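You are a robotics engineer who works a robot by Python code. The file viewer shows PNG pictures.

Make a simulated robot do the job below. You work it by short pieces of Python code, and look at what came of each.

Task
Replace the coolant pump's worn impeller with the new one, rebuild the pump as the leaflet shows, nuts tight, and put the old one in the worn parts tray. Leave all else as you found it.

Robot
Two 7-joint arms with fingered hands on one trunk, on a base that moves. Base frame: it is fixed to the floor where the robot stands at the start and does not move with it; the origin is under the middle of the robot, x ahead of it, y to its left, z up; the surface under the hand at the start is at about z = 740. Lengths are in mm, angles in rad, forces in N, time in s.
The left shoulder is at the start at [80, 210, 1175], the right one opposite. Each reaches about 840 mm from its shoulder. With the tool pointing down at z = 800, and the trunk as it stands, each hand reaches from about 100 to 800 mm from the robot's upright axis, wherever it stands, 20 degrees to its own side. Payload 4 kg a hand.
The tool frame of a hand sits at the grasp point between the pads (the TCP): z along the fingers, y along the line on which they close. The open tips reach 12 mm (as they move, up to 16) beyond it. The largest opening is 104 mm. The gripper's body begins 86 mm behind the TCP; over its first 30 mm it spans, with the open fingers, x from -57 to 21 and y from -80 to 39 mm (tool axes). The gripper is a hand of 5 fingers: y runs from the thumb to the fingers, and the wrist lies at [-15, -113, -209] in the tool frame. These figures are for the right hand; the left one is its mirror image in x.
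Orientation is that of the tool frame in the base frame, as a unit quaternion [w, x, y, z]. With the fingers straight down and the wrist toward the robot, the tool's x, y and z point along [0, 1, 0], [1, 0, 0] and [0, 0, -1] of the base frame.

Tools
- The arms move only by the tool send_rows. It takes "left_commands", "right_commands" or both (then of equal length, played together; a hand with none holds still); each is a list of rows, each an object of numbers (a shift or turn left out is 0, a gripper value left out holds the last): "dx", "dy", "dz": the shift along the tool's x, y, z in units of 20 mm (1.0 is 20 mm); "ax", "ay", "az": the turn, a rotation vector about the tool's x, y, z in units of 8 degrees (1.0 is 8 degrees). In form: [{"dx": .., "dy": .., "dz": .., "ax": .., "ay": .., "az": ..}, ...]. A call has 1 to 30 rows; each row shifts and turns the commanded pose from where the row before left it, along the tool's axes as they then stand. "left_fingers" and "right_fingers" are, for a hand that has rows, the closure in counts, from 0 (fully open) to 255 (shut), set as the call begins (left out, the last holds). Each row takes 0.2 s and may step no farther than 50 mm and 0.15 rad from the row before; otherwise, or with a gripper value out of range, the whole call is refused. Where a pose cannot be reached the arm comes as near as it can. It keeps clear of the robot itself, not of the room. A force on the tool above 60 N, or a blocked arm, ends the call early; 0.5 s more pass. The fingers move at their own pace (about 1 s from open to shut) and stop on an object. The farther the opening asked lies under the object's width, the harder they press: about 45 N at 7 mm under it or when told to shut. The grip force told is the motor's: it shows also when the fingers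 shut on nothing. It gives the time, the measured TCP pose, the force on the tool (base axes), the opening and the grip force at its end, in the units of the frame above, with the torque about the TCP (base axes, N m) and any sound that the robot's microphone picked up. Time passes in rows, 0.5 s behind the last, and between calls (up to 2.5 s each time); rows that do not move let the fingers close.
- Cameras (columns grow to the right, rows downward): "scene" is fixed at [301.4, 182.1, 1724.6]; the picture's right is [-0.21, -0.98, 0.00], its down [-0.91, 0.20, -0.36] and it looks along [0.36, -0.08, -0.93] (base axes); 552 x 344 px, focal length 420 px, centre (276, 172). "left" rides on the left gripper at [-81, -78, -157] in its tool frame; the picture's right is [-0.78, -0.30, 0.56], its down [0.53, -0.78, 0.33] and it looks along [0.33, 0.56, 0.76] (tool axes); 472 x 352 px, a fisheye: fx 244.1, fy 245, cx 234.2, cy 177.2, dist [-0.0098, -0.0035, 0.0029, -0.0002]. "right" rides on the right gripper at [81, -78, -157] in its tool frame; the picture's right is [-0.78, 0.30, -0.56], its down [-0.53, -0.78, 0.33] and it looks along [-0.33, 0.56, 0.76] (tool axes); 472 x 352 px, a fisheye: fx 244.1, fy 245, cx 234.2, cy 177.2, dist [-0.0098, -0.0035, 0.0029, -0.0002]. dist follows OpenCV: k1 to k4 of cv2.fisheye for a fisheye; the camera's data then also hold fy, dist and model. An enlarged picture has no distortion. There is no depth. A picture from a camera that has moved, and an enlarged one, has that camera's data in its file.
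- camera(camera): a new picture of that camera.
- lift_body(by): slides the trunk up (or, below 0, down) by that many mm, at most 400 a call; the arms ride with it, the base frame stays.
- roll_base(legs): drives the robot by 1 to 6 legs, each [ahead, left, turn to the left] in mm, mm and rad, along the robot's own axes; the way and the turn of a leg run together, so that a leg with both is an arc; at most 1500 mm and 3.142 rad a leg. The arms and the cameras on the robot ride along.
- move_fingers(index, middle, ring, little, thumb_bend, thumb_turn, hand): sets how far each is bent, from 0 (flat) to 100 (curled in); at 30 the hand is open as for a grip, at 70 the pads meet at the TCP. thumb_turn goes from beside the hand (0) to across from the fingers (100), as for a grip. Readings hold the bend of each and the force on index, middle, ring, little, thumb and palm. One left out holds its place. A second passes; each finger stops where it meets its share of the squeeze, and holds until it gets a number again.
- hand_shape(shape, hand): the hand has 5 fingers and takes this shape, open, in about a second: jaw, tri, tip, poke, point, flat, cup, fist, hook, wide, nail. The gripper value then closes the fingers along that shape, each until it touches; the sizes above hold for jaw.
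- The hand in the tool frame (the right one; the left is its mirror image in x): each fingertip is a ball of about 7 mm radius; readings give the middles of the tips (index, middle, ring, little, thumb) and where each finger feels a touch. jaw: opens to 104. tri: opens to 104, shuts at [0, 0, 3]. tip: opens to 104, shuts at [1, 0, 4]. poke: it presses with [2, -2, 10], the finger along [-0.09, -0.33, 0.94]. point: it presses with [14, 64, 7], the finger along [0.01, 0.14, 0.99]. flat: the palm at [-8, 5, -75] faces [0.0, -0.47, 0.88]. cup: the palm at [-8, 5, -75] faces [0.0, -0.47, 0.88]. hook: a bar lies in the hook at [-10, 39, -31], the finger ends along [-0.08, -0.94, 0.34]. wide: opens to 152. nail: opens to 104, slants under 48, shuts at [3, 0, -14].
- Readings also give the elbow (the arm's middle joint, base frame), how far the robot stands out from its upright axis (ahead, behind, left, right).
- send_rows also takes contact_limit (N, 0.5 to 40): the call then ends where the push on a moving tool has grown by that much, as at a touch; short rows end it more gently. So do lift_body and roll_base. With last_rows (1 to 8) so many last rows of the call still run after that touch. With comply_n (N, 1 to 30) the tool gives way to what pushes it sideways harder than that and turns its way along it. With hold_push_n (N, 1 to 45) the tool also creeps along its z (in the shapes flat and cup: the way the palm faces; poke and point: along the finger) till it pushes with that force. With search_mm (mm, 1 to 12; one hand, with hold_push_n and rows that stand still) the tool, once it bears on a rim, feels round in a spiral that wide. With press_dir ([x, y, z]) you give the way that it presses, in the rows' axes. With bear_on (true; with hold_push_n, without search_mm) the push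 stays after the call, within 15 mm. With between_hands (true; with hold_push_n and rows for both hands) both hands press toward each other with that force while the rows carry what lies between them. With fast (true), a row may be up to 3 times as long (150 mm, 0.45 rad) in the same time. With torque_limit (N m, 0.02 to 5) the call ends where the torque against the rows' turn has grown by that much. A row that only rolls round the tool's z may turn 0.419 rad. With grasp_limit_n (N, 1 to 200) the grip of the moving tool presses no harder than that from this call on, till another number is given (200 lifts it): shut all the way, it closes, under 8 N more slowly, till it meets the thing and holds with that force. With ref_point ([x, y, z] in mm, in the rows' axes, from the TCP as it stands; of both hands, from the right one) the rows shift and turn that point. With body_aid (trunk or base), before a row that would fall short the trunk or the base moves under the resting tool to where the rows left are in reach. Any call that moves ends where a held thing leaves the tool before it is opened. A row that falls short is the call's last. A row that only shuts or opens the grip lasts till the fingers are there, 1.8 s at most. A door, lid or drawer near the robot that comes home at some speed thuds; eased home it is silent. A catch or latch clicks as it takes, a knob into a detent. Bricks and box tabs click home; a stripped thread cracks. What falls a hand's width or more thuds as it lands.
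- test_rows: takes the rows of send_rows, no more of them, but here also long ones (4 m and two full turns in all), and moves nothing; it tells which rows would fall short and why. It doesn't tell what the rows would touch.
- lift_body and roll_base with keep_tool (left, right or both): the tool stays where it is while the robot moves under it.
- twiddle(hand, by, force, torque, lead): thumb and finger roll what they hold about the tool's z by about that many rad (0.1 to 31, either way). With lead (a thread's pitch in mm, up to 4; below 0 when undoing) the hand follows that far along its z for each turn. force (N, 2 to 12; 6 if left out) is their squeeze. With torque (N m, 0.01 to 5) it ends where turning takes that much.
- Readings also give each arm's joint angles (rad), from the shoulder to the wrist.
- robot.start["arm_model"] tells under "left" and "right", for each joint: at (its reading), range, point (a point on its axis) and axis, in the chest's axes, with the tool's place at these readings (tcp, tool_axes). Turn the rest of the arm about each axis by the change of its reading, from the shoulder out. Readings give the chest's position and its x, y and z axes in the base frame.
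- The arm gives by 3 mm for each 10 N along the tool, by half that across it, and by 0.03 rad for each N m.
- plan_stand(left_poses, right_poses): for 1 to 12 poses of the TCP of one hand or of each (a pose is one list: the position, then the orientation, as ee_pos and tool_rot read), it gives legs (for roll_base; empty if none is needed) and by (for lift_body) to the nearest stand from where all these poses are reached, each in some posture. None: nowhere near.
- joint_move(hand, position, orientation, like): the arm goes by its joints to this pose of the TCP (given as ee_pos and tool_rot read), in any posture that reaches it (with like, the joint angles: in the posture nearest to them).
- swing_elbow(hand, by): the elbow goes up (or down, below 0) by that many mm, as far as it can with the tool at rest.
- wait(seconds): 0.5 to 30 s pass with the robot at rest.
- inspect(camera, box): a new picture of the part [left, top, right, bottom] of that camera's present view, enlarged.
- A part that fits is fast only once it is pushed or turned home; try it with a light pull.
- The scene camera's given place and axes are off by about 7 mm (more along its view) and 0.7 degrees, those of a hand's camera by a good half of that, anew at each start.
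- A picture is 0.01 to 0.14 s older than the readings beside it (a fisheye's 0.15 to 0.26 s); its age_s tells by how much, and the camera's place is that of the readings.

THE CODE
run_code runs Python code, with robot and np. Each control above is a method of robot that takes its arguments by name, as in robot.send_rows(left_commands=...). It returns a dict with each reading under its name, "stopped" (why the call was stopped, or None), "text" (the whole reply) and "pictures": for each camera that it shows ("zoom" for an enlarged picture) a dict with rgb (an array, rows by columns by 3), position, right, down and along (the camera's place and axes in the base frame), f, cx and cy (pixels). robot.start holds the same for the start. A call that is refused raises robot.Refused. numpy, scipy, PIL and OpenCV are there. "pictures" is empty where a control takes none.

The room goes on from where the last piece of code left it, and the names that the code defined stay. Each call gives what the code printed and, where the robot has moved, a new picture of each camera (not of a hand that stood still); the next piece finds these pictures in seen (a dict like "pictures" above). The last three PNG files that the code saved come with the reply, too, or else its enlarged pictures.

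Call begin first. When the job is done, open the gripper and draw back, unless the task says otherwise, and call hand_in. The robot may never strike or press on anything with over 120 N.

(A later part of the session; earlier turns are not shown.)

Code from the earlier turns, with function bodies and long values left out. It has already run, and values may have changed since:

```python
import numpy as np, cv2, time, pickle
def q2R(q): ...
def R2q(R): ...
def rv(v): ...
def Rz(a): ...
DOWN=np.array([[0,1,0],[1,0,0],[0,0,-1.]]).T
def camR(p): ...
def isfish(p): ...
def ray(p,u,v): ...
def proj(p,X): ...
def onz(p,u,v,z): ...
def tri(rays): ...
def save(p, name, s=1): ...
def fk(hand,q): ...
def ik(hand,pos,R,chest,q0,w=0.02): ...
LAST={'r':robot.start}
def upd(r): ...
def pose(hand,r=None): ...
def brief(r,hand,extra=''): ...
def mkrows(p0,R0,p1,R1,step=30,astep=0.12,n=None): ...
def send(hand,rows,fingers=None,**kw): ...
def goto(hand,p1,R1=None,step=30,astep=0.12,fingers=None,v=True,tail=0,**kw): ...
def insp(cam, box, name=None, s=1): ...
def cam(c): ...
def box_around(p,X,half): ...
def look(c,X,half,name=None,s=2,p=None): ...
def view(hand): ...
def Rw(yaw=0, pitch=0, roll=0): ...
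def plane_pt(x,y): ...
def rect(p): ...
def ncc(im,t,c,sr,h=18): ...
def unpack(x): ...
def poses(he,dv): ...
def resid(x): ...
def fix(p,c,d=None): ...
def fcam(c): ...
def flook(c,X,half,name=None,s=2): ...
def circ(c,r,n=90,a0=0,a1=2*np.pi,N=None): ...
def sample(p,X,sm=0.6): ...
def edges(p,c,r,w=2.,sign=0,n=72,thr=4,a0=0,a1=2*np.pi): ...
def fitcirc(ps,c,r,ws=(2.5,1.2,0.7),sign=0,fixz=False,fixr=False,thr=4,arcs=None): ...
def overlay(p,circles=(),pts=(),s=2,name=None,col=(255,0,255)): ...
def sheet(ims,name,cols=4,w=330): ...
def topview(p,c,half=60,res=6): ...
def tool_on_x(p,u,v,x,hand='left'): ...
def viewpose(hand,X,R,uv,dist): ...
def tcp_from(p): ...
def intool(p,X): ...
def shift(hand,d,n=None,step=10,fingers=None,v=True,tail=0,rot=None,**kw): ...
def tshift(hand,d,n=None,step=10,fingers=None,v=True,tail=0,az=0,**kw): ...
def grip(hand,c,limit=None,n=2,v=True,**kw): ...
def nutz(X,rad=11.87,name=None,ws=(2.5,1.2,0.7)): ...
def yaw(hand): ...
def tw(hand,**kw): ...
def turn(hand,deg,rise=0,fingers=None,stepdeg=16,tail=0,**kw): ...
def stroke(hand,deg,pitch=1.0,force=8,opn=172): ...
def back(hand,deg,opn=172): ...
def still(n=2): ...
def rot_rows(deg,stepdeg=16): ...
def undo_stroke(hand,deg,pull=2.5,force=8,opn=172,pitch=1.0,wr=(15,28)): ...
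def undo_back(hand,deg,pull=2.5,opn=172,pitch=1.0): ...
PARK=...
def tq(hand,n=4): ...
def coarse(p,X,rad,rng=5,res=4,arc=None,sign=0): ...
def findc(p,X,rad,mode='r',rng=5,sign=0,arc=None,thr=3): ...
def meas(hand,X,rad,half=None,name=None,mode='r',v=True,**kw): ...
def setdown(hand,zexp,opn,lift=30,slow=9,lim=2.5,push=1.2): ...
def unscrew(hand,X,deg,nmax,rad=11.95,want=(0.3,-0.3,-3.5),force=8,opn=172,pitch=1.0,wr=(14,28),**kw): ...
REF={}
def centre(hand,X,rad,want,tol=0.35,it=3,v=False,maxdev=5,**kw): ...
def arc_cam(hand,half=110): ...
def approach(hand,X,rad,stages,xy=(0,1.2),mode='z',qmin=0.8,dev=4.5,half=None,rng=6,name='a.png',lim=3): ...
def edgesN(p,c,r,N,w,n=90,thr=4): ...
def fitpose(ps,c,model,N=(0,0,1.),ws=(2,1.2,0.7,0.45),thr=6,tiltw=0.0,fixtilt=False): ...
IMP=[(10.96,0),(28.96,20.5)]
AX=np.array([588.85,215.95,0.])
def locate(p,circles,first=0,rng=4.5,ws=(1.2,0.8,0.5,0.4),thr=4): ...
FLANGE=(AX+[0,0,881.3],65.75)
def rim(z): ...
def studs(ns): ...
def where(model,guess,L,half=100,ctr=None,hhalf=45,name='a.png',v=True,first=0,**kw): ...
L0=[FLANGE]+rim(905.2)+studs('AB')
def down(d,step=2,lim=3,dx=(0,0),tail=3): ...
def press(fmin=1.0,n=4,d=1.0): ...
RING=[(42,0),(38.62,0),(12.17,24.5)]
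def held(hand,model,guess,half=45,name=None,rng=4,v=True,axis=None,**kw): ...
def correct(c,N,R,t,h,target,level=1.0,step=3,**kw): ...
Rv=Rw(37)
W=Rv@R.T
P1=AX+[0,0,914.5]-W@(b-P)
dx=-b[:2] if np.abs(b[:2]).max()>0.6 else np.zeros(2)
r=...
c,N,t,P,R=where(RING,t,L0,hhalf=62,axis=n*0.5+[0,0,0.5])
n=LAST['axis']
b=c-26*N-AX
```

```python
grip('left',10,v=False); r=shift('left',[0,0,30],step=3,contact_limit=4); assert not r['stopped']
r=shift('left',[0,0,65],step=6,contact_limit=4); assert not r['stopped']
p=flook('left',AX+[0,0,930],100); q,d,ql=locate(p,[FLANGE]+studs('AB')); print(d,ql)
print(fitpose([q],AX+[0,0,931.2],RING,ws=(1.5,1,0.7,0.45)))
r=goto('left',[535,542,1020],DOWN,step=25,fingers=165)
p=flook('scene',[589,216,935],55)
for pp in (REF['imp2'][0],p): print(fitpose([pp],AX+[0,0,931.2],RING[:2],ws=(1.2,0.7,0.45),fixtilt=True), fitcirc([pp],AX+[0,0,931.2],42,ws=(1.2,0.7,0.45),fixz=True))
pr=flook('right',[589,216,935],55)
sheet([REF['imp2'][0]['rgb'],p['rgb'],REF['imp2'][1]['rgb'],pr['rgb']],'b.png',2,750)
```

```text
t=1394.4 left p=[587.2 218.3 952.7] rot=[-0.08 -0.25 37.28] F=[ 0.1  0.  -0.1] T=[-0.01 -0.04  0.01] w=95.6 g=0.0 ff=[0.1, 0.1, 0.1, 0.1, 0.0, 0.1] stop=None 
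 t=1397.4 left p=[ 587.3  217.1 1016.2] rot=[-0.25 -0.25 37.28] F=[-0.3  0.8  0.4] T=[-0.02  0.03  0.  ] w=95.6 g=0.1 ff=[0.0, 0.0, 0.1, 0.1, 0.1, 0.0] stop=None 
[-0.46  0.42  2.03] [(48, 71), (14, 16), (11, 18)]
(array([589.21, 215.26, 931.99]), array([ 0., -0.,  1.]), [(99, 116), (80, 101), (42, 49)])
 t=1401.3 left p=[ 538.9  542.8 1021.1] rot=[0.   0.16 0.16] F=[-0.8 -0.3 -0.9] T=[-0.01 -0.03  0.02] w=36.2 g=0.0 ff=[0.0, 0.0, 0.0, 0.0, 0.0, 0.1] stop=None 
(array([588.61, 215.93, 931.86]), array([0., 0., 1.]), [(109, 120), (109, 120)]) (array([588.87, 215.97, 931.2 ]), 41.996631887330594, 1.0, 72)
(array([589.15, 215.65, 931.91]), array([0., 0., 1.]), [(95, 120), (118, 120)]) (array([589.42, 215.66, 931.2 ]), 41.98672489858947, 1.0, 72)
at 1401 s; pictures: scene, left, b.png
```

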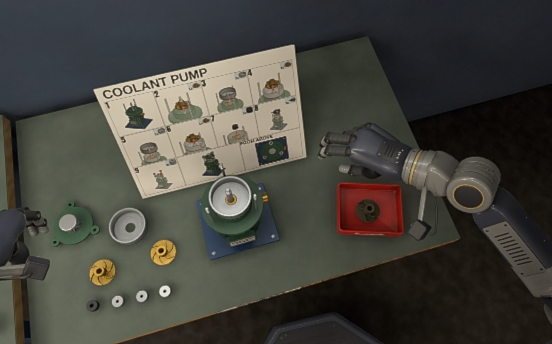

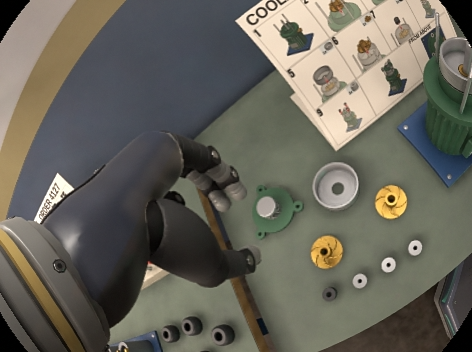

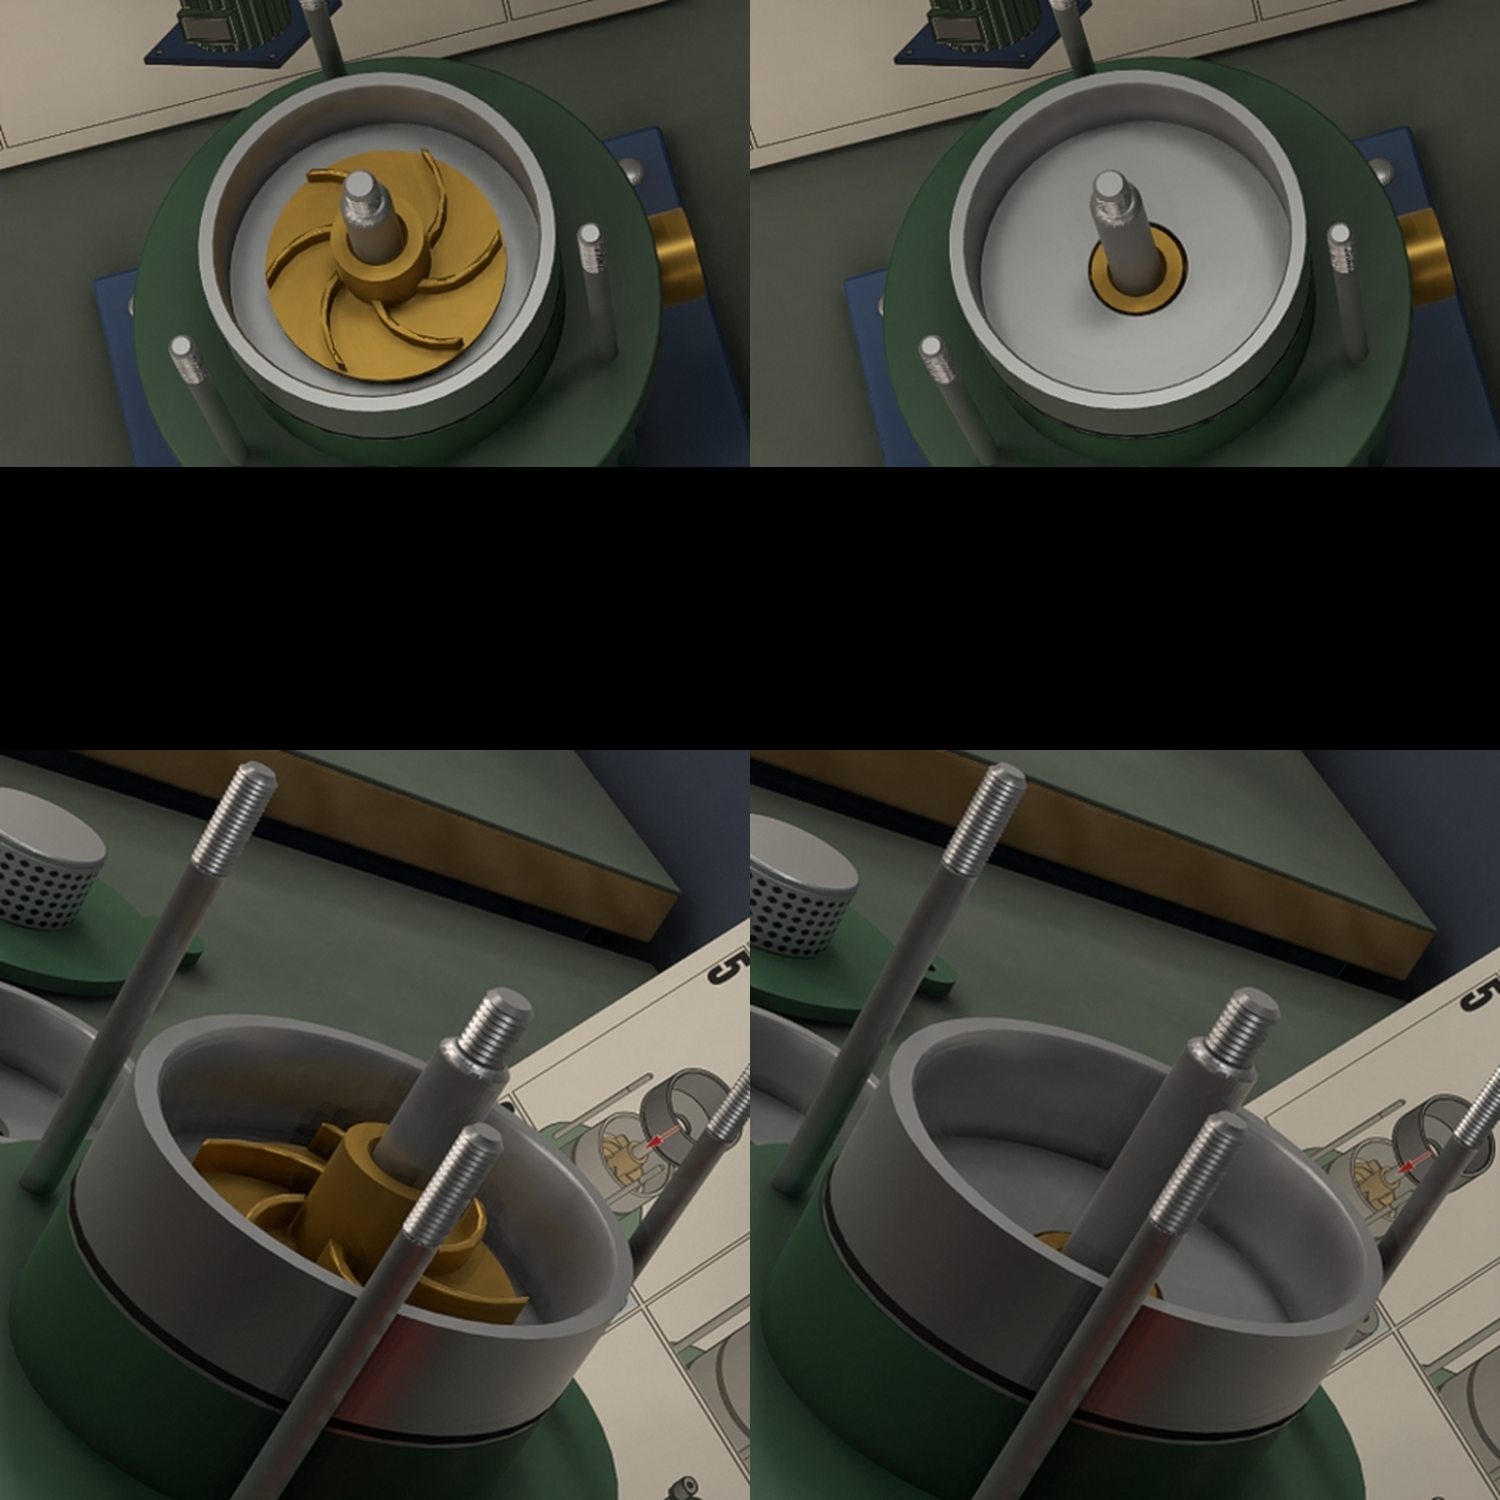

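```python
def fetch_imp(X):
    goto('left',[X[0],X[1],830],DOWN,step=25,tail=1,fingers=165)
    c,t=approach('left',X,10.96,(30,12),xy=(0.3,0.5),name='c.png')
    t,n,c,N,p=held('left',IMP,t,fixtilt=True)
    r=tshift('left',t-[0.5,0.3,-2.8],step=3,contact_limit=3,tail=1); assert not r['stopped']
    t,n,c,N,p=held('left',IMP,[0.5,0.3,-2.8],fixtilt=True)
    r=grip('left',255,limit=10,n=4); print(r.get('left_touch'))
    r=tshift('left',[0,0,-30],step=4,tail=3); print(r['left_mean force'])
    t,n,c,N,p=held('left',IMP,[0.6,0,-3],name='b.png')
    return t,n
t,n=fetch_imp(PARK['I2'])
```

```text
t=1403.6 left p=[530.5 542.  830.6] rot=[ 0.   -0.16 -0.32] F=[ 0.3 -0.5  0.5] T=[-0.02  0.   -0.03] w=36.2 g=0.1 ff=[0.0, 0.0, 0.0, 0.0, 0.1, 0.0] stop=None 
meas left: c=[534.54 541.36 768.  ] r=11.05 q=0.99 n=69 tool=[-0.52  2.34 63.42]
meas left: c=[531.8  540.37 768.  ] r=10.95 q=0.99 n=69 tool=[ 0.7  -0.07 30.41]
meas left: c=[532.05 540.33 768.  ] r=10.88 q=0.97 n=68 tool=[-0.99 -0.2  11.03]
held: tool [-0.25  0.52 12.59] tilt world (deg, x,y) [0. 0.] axis in tool [-0.17 -0.23] [(56, 58), (87, 96)]
 t=1408.9 left p=[531.1 542.4 762.8] rot=[ 0.16 -0.32 -0.32] F=[-0.5  0.6  1.5] T=[-0.01 -0.05 -0.02] w=36.4 g=0.1 ff=[0.0, 1.3, 0.0, 0.2, 0.2, 0.0] stop=None 
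held: tool [ 0.27  0.86 -4.04] tilt world (deg, x,y) [0. 0.] axis in tool [-0.09 -0.31] [(54, 56), (62, 88)]
grip t=1410.3 left p=[531.  542.2 762.9] rot=[ 0.16 -0.16 -0.32] F=[0.3 0.8 2.3] T=[0.05 0.01 0.02] w=25.5 g=10.1 ff=[1.9, 2.0, 0.0, 0.0, 3.5, 0.0] stop=None 
   tips [[-8.9, 23.6, 3.9], [9.1, 13.9, 3.5], [24.9, -6.8, -54.7], [35.7, -8.0, -61.7], [-0.4, -23.0, 3.1]]
[[-11.6, 24.7, 12.1], [9.4, 11.3, 8.1], None, None, [6.2, -25.0, 11.2]]
 t=1412.7 left p=[529.8 541.7 793. ] rot=[ 0.   -0.16 -0.32] F=[ 0.   0.4 -1.7] T=[ 0.02  0.02 -0.01] w=23.1 g=9.9 ff=[4.8, 4.4, 0.0, 0.0, 8.3, 0.0] stop=None 
[-0.04, 0.25, -0.99]
held: tool [ 0.01  1.19 -4.09] tilt world (deg, x,y) [-0.09 -0.45] axis in tool [ 0.29 -0.09] [(51, 56), (78, 89)]
at 1413 s; pictures: scene, left, c.png, b.png
```

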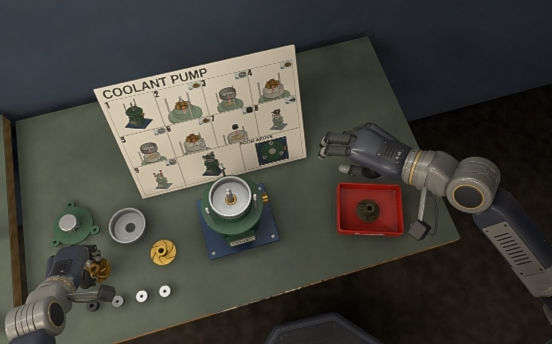

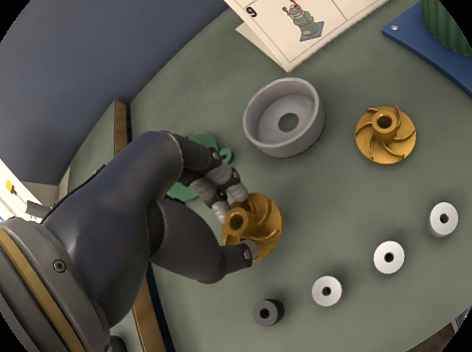

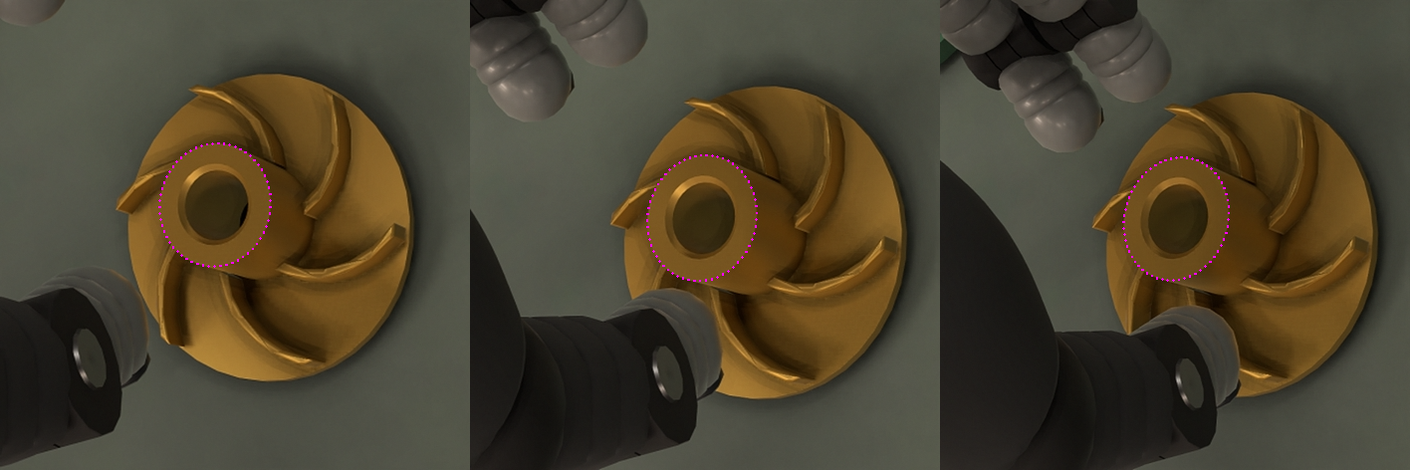

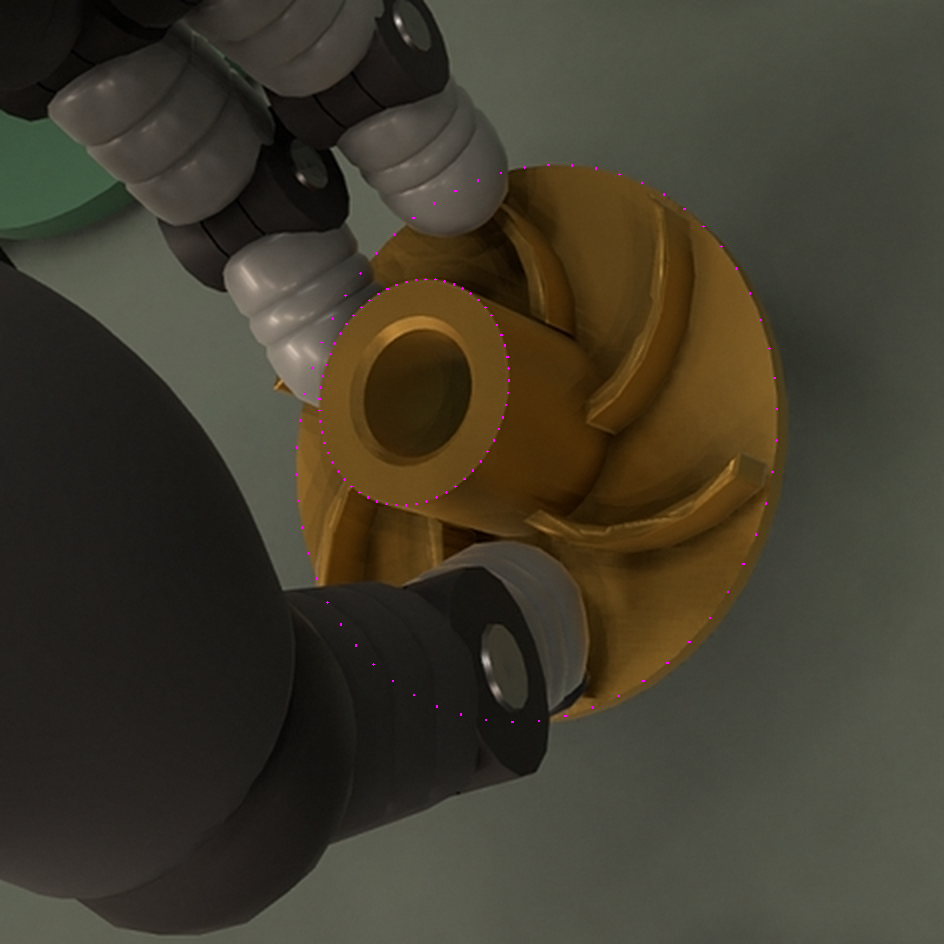

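```python
import inspect as _i
print(pose('left'))
t,n,c,N,p=held('left',IMP,[0,1.2,-4.1],name='b.png')
```

```text
(array([529.8, 541.7, 793. ]), array([[ 0.01,  1.  ,  0.  ],
       [ 1.  , -0.01, -0.  ],
       [ 0.  ,  0.  , -1.  ]]))
held: tool [-0.03  1.15 -4.11] tilt world (deg, x,y) [-0.08 -0.49] axis in tool [ 0.33 -0.1 ] [(50, 54), (81, 91)]
at 1413 s; pictures: b.png
```

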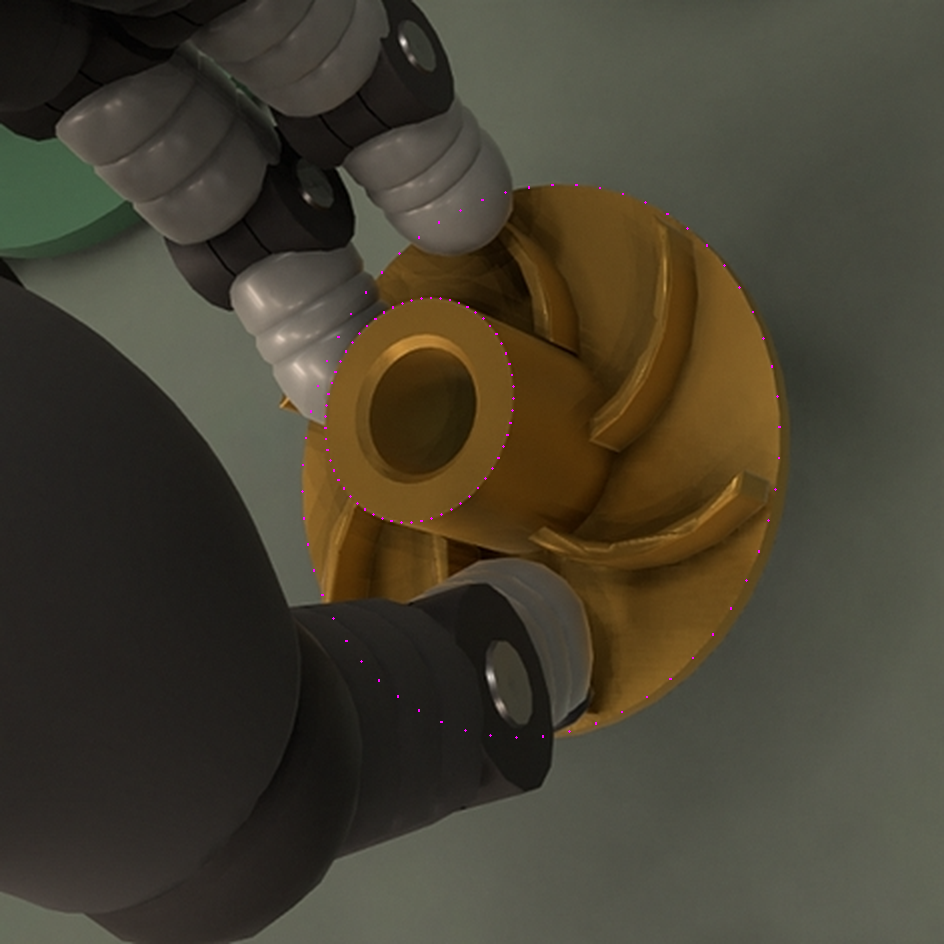

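```python
setdown('left',763,165,lift=14)
print(pose('left'))
c,t,p=meas('left',[531,542,768],10.96,half=45,mode='z',name='a.png')
t,n,c,N,p=held('left',IMP,t,fixtilt=True,name='b.png')
```

```text
t=1416.2 left p=[532.3 541.  763.2] rot=[ 0.   -0.16 -0.32] F=[-0.3 -0.6 -0.3] T=[ 0.01 -0.02  0.  ] w=23.0 g=10.2 ff=[5.1, 4.1, 0.0, 0.0, 8.5, 0.0] stop=stopped in row 9 (left hand): the force on the tool changed by as much as was asked; the commanded pose now lies on the row's line, as far along as the tool got 
  set [-0.97, 0.22, 2.21] [532.7 540.8 763.1]
 t=1419.3 left p=[532.3 542.4 775.3] rot=[ 0.   -0.16 -0.16] F=[-1.   0.5 -1. ] T=[ 0.02 -0.03 -0.01] w=37.3 g=0.1 ff=[0.0, 0.0, 0.0, 0.0, 0.1, 0.1] stop=None 
(array([532.3, 542.4, 775.3]), array([[ 0.,  1.,  0.],
       [ 1., -0., -0.],
       [ 0.,  0., -1.]]))
meas left: c=[534.22 540.66 768.  ] r=11.04 q=0.94 n=70 tool=[-0.16  1.72  9.17]
held: tool [-0.59  1.32  8.27] tilt world (deg, x,y) [0. 0.] axis in tool [-0.09 -0.33] [(53, 55), (87, 97)]
at 1419 s; pictures: scene, left, a.png, b.png
```

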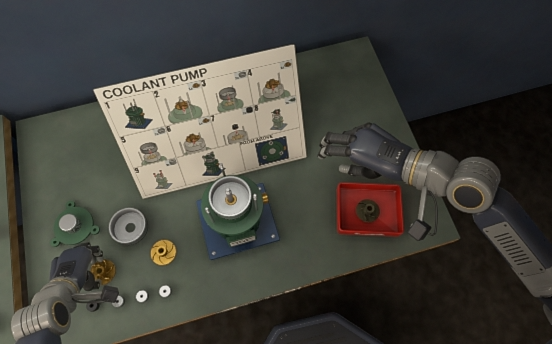

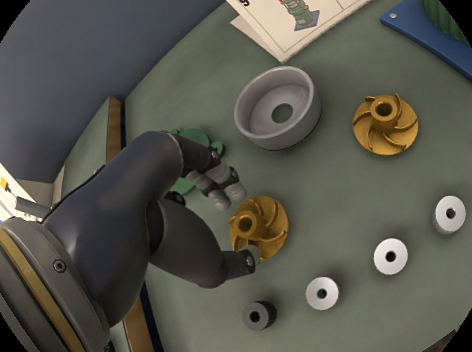

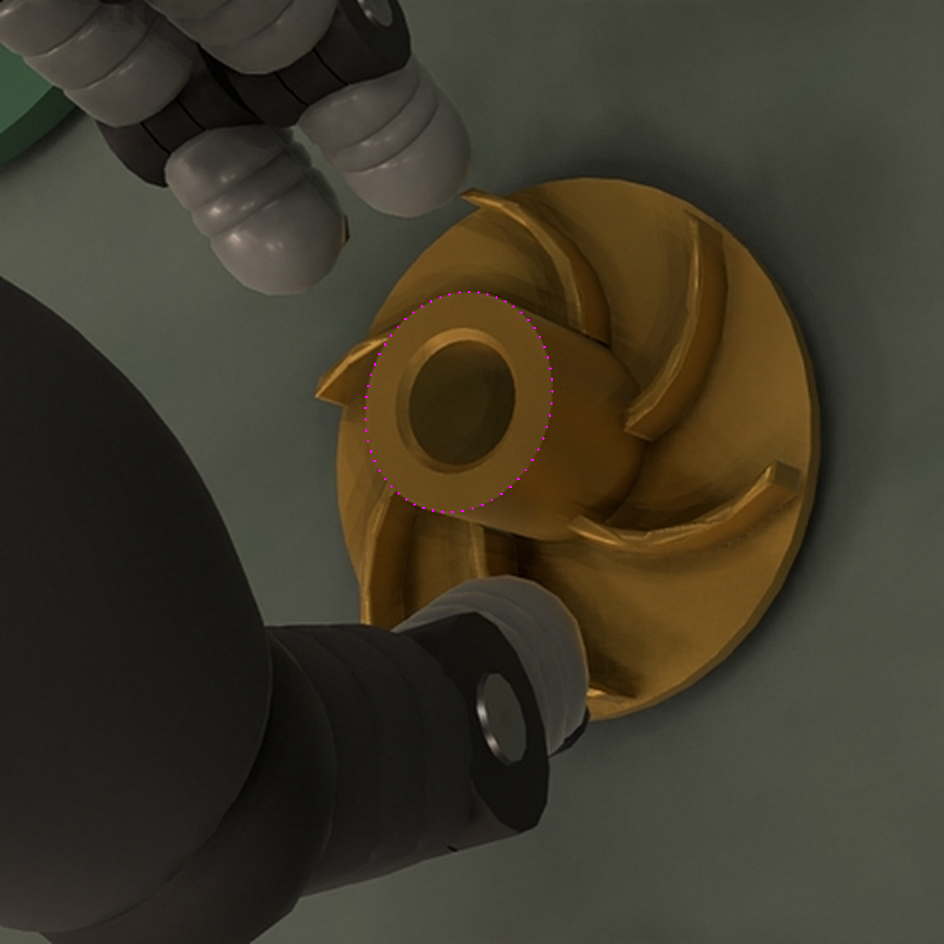

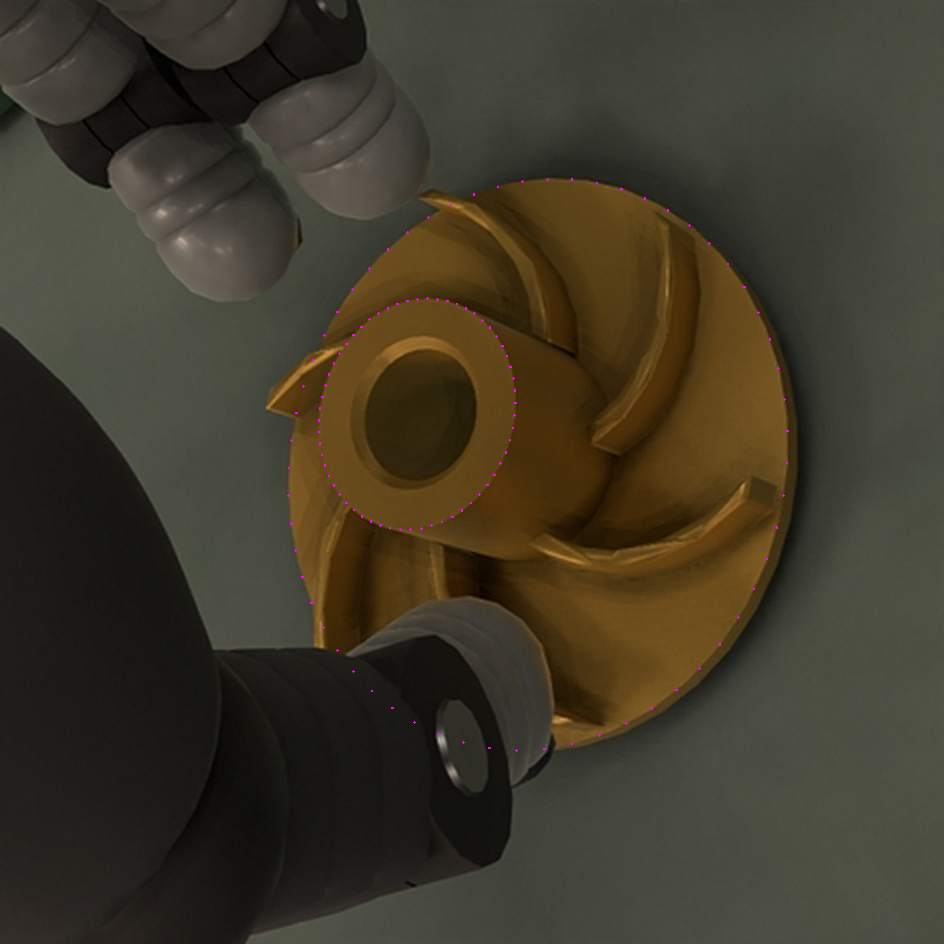

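```python
r=tshift('left',t-[0.5,0.3,-1.6],step=3,contact_limit=3,tail=2); assert not r['stopped']
t,n,c,N,p=held('left',IMP,[0.5,0.3,-1.6],fixtilt=True,name='b.png')
```

```text
t=1420.6 left p=[533.2 539.9 764.9] rot=[ 0.   -0.16 -0.32] F=[-0.2  0.3  0.3] T=[ 0.   -0.01  0.01] w=37.3 g=0.0 ff=[0.1, 0.0, 0.1, 0.0, 0.0, 0.1] stop=None 
held: tool [ 0.87 -0.03 -1.96] tilt world (deg, x,y) [0. 0.] axis in tool [-0.22 -0.15] [(50, 57), (84, 95)]
at 1421 s; pictures: scene, left, b.png
```

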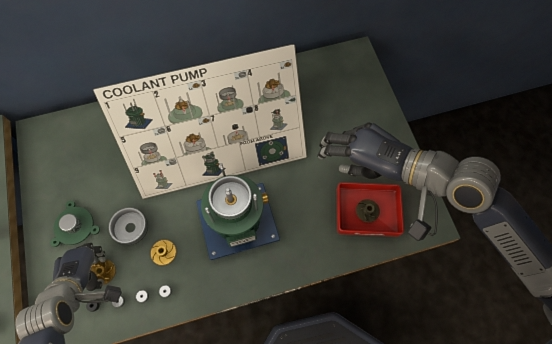

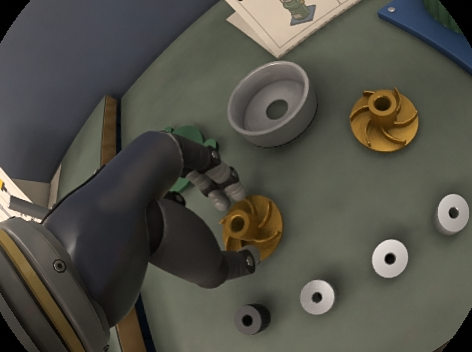

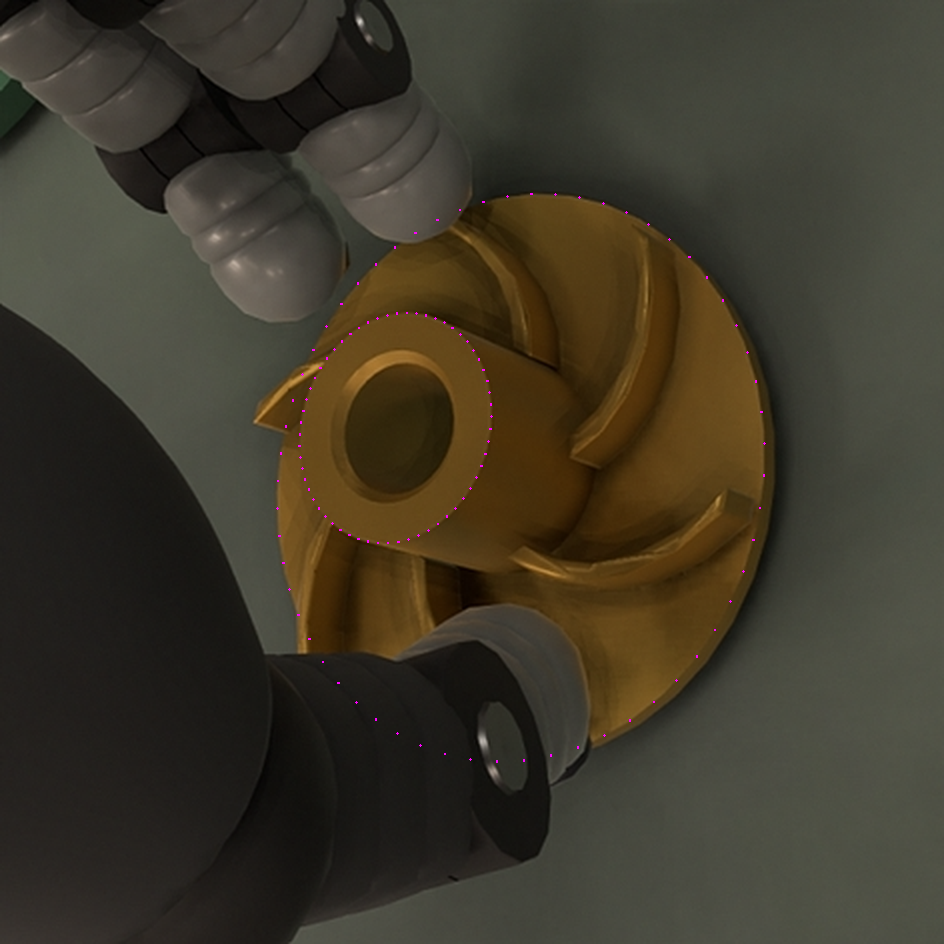

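```python
r=grip('left',255,limit=10,n=4); print(r.get('left_touch'))
t,n,c,N,p=held('left',IMP,[0.6,0,-2],name='a.png')
if r['left_width']<18:
    r=tshift('left',[0,0,-30],step=4,tail=3); print(r['left_mean force'],r.get('left_touch'))
    t,n,c,N,p=held('left',IMP,t,name='b.png')
```

```text
grip t=1422.9 left p=[533.7 539.4 764.6] rot=[ 0.   -0.16 -0.32] F=[-0.1 -0.5 -0.1] T=[-0.01  0.01  0.  ] w=14.2 g=9.0 ff=[3.7, 3.8, 0.0, 0.1, 7.3, 0.0] stop=None 
   tips [[-9.5, 13.9, 3.5], [8.9, 13.2, 4.1], [24.2, -5.9, -63.2], [35.5, -7.2, -68.7], [-0.3, -14.3, 3.1]]
[[-5.1, 9.5, 4.4], [6.0, 9.8, 3.9], None, None, [-0.9, -10.4, 3.9]]
held: tool [ 0.55  0.02 -2.28] tilt world (deg, x,y) [0.21 0.02] axis in tool [-0.22 -0.37] [(41, 49), (82, 101)]
 t=1425.3 left p=[534.2 540.1 795.6] rot=[ 0.   -0.16 -0.32] F=[ 0.   0.4 -1.4] T=[0.04 0.   0.  ] w=13.6 g=10.1 ff=[4.6, 5.4, 0.0, 0.0, 8.3, 0.0] stop=None 
[0.04, 0.21, -0.94] [[-4.3, 10.1, 3.7], [5.3, 9.1, 3.7], None, None, [-1.4, -9.9, 3.6]]
held: tool [ 0.54  0.55 -2.02] tilt world (deg, x,y) [0.96 0.17] axis in tool [-0.41 -1.19] [(39, 45), (80, 92)]
at 1425 s; pictures: scene, left, a.png, b.png
```

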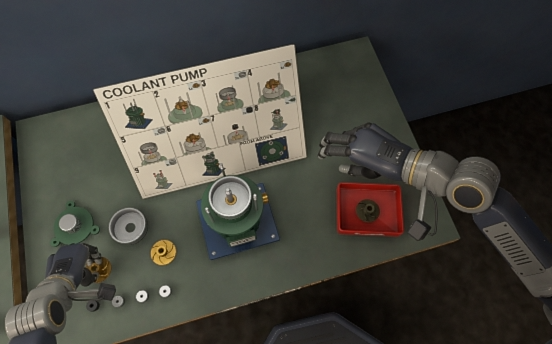

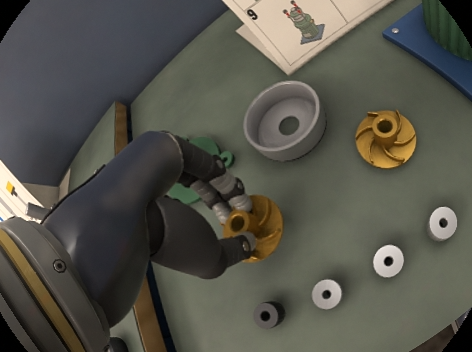

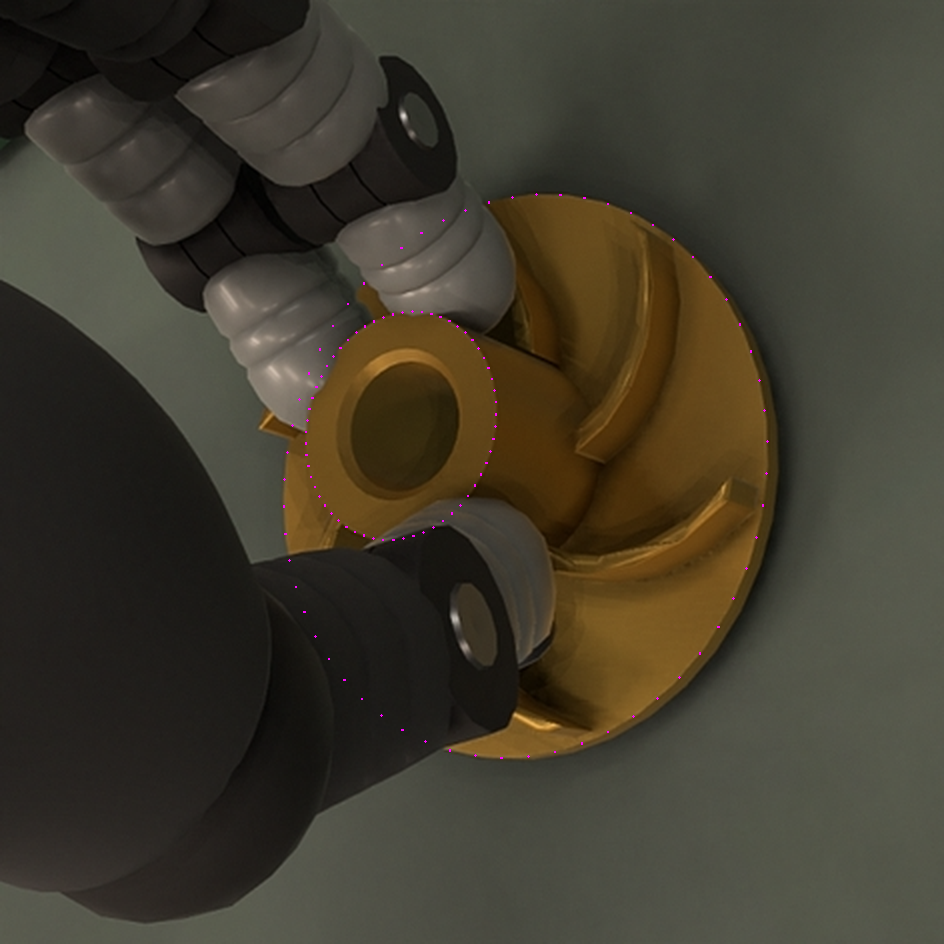

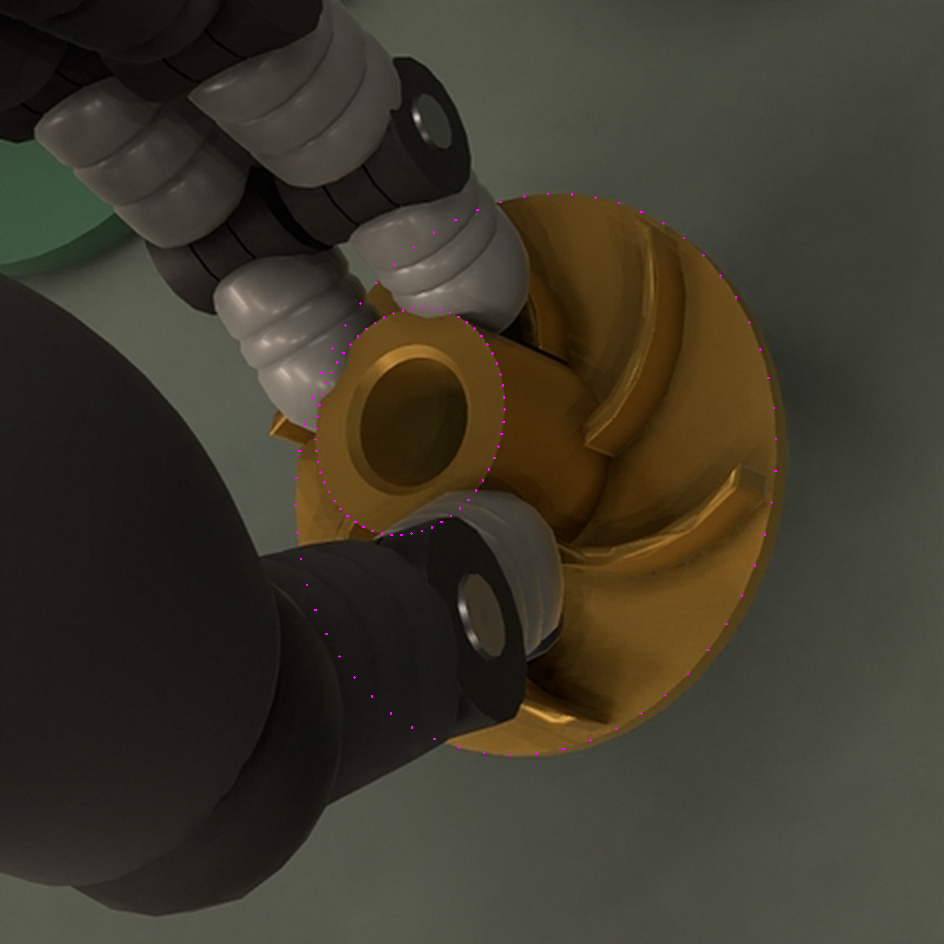

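```python
print(AX, L0 if 'L0' in globals() else None)
r=goto('left',[545,500,1030],DOWN,step=18,tail=1)
r=goto('left',[AX[0],AX[1],1025],Rw(37),step=16,astep=0.06,tail=3)
print(r['left_elbow'] if 'left_elbow' in r else [k for k in r.keys()])
L1=[FLANGE]+rim(931.2)+studs('AB')
o=where(IMP,t,L1)
print(o)
```

```text
[588.85 215.95   0.  ] [(array([588.85, 215.95, 881.3 ]), 65.75), (array([588.85, 215.95, 905.2 ]), 42.0), (array([588.85, 215.95, 905.2 ]), 38.62), (array([642.66, 219.94, 974.  ]), 2.05), (array([565.4 , 167.37, 974.  ]), 2.05)]
 t=1428.7 left p=[ 545.   496.2 1029.8] rot=[ 0.   -0.16 -0.32] F=[ 0.   0.1 -1.3] T=[-0.02  0.    0.  ] w=13.6 g=10.1 ff=[4.4, 5.5, 0.0, 0.1, 8.2, 0.0] stop=None 
 t=1433.6 left p=[ 590.2  219.  1023.8] rot=[ 0.25  0.41 37.28] F=[ 0.3 -0.7 -0.8] T=[ 0.   -0.05  0.04] w=13.6 g=9.4 ff=[4.6, 6.0, 0.0, 0.0, 8.3, 0.0] stop=None 
[426.8, 451.9, 1252.6]
where: top [   0.08    3.29 1025.46] tilt [1.23 1.05] in tool [ 0.63  0.56 -1.97] | d [0.59 1.99 0.46] [(39, 55), (90, 91), (64, 81), (7, 18), (8, 12)]
(array([ 588.93,  219.24, 1025.46]), array([0.02, 0.02, 1.  ]), array([ 0.63,  0.56, -1.97]), array([ 588.85,  218.41, 1023.49]), array([[-0.61,  0.8 , -0.01],
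       [ 0.8 ,  0.61,  0.  ],
       [ 0.01, -0.  , -1.  ]]))
at 1434 s; pictures: scene, left, a.png
```

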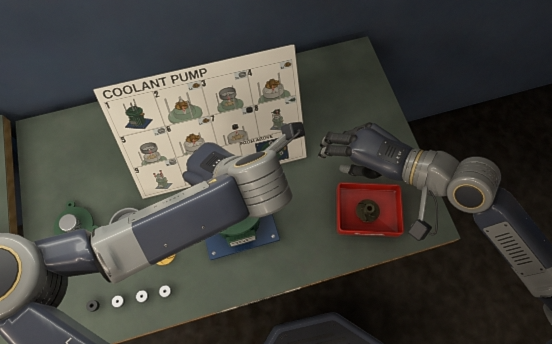

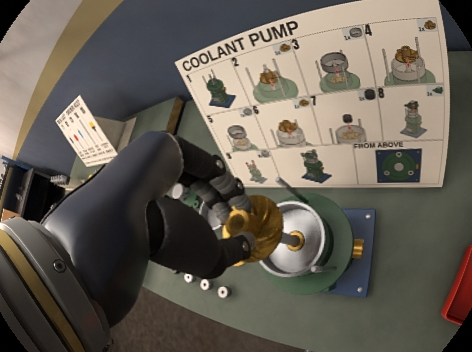

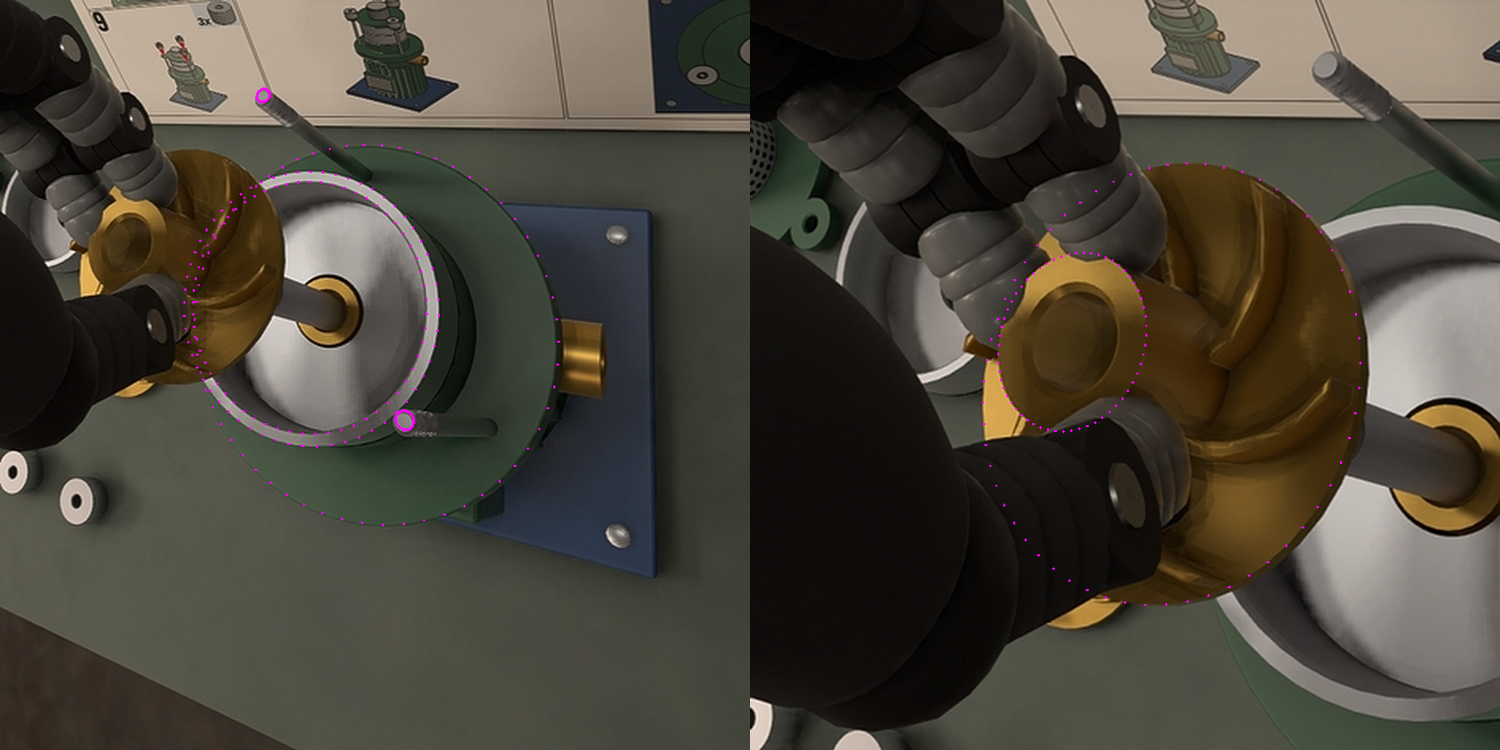

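```python
c,N,t,P,R=o
r=correct(c,N,R,t,26,AX+[0,0,978],contact_limit=3); brief(r,'left')
c,N,t,P,R=where(IMP,t,L1)
print('bottom',c-26*N-AX)
```

```text
t=1435.8 left p=[ 589.1  213.9 1002.3] rot=[ 0.91 -1.57 37.12] F=[-0.4  0.3 -1.5] T=[-0.02 -0.01 -0.01] w=13.6 g=10.1 ff=[4.7, 5.7, 0.0, 0.0, 8.2, 0.0] stop=None 
where: top [  -0.81   -2.02 1006.92] tilt [1.9  0.77] in tool [-1.13 -0.76 -4.98] | d [ 0.41 -0.13 -0.06] [(43, 63), (82, 88), (47, 65), (13, 21), (9, 14)]
bottom [ -1.67  -2.37 980.93]
at 1436 s; pictures: scene, left, a.png
```

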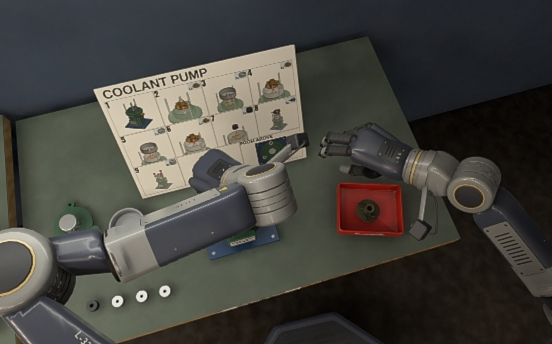

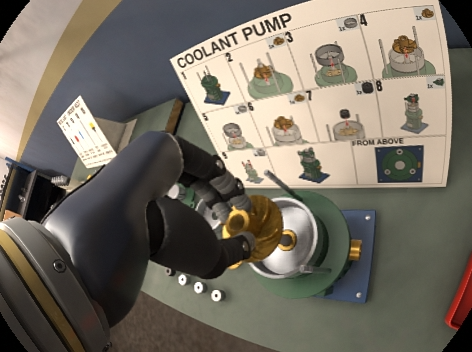

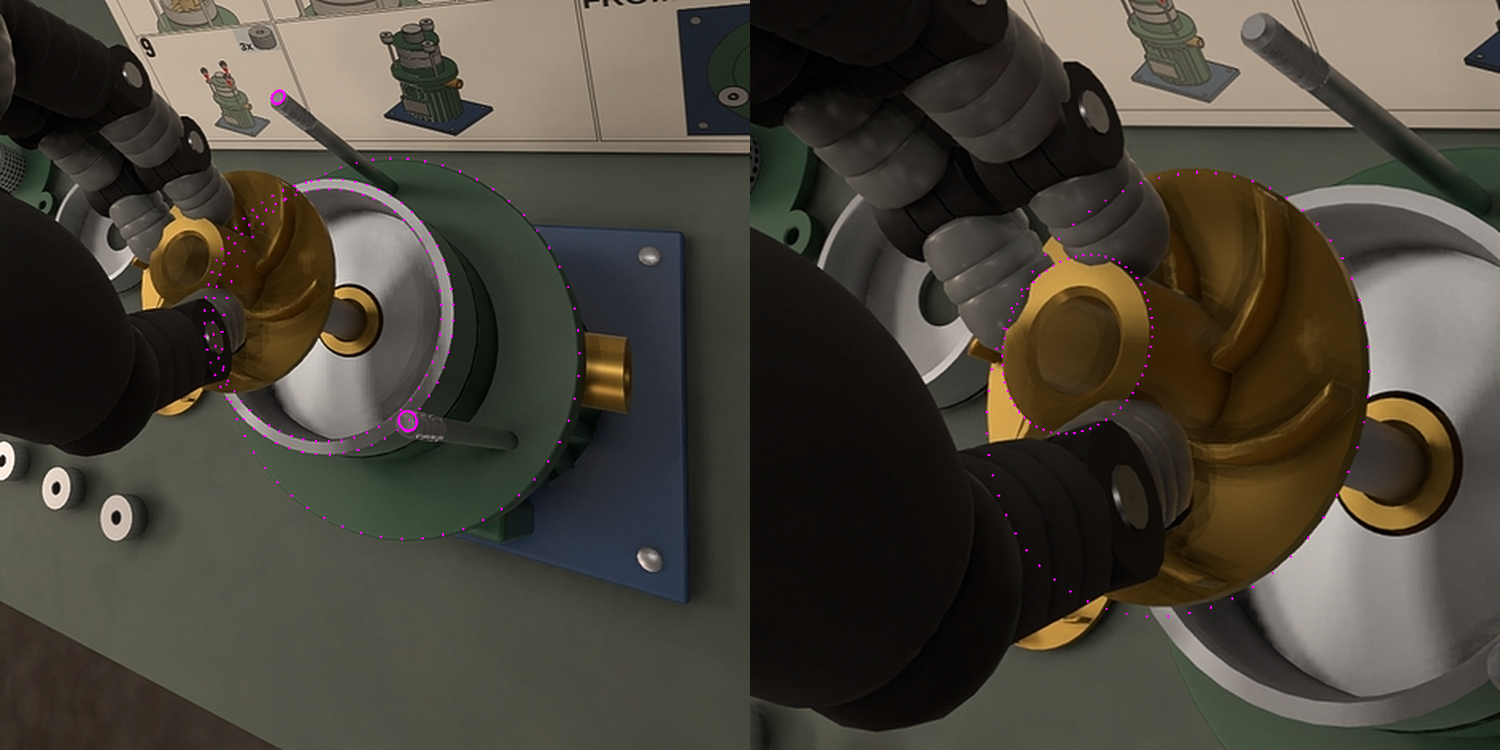

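```python
for k in range(3):
    c,N,t1,P,R=where(IMP,[0.63,0.56,-1.97],L1,axis=[-0.4,-1.2] if False else None, rng=2)
    print('bottom',c-26*N-AX, LAST.get('axis'), LAST.get('hq'))
```

```text
where: top [  -0.79   -1.92 1006.71] tilt [1.9  0.63] in tool [-1.08 -0.7  -4.81] | d [ 0.41 -0.15 -0.02] [(46, 62), (86, 91), (46, 63), (12, 21), (8, 13)]
bottom [ -1.65  -2.21 980.72] [ 0.01 -0.06  1.  ] [(24, 35), (48, 72)]
where: top [  -0.8    -1.96 1006.87] tilt [1.79 0.81] in tool [-1.11 -0.73 -4.97] | d [ 0.41 -0.15 -0.02] [(40, 59), (83, 91), (51, 67), (14, 21), (9, 14)]
bottom [ -1.61  -2.33 980.89] [ 0.   -0.06  1.  ] [(26, 36), (45, 70)]
where: top [  -0.85   -1.78 1006.56] tilt [0.78 0.85] in tool [-0.94 -0.66 -4.71] | d [ 0.42 -0.15  0.03] [(43, 60), (82, 88), (44, 63), (14, 21), (9, 12)]
bottom [ -1.2   -2.17 980.57] [-0.01 -0.05  1.  ] [(24, 39), (44, 82)]
at 1436 s; pictures: a.png
```

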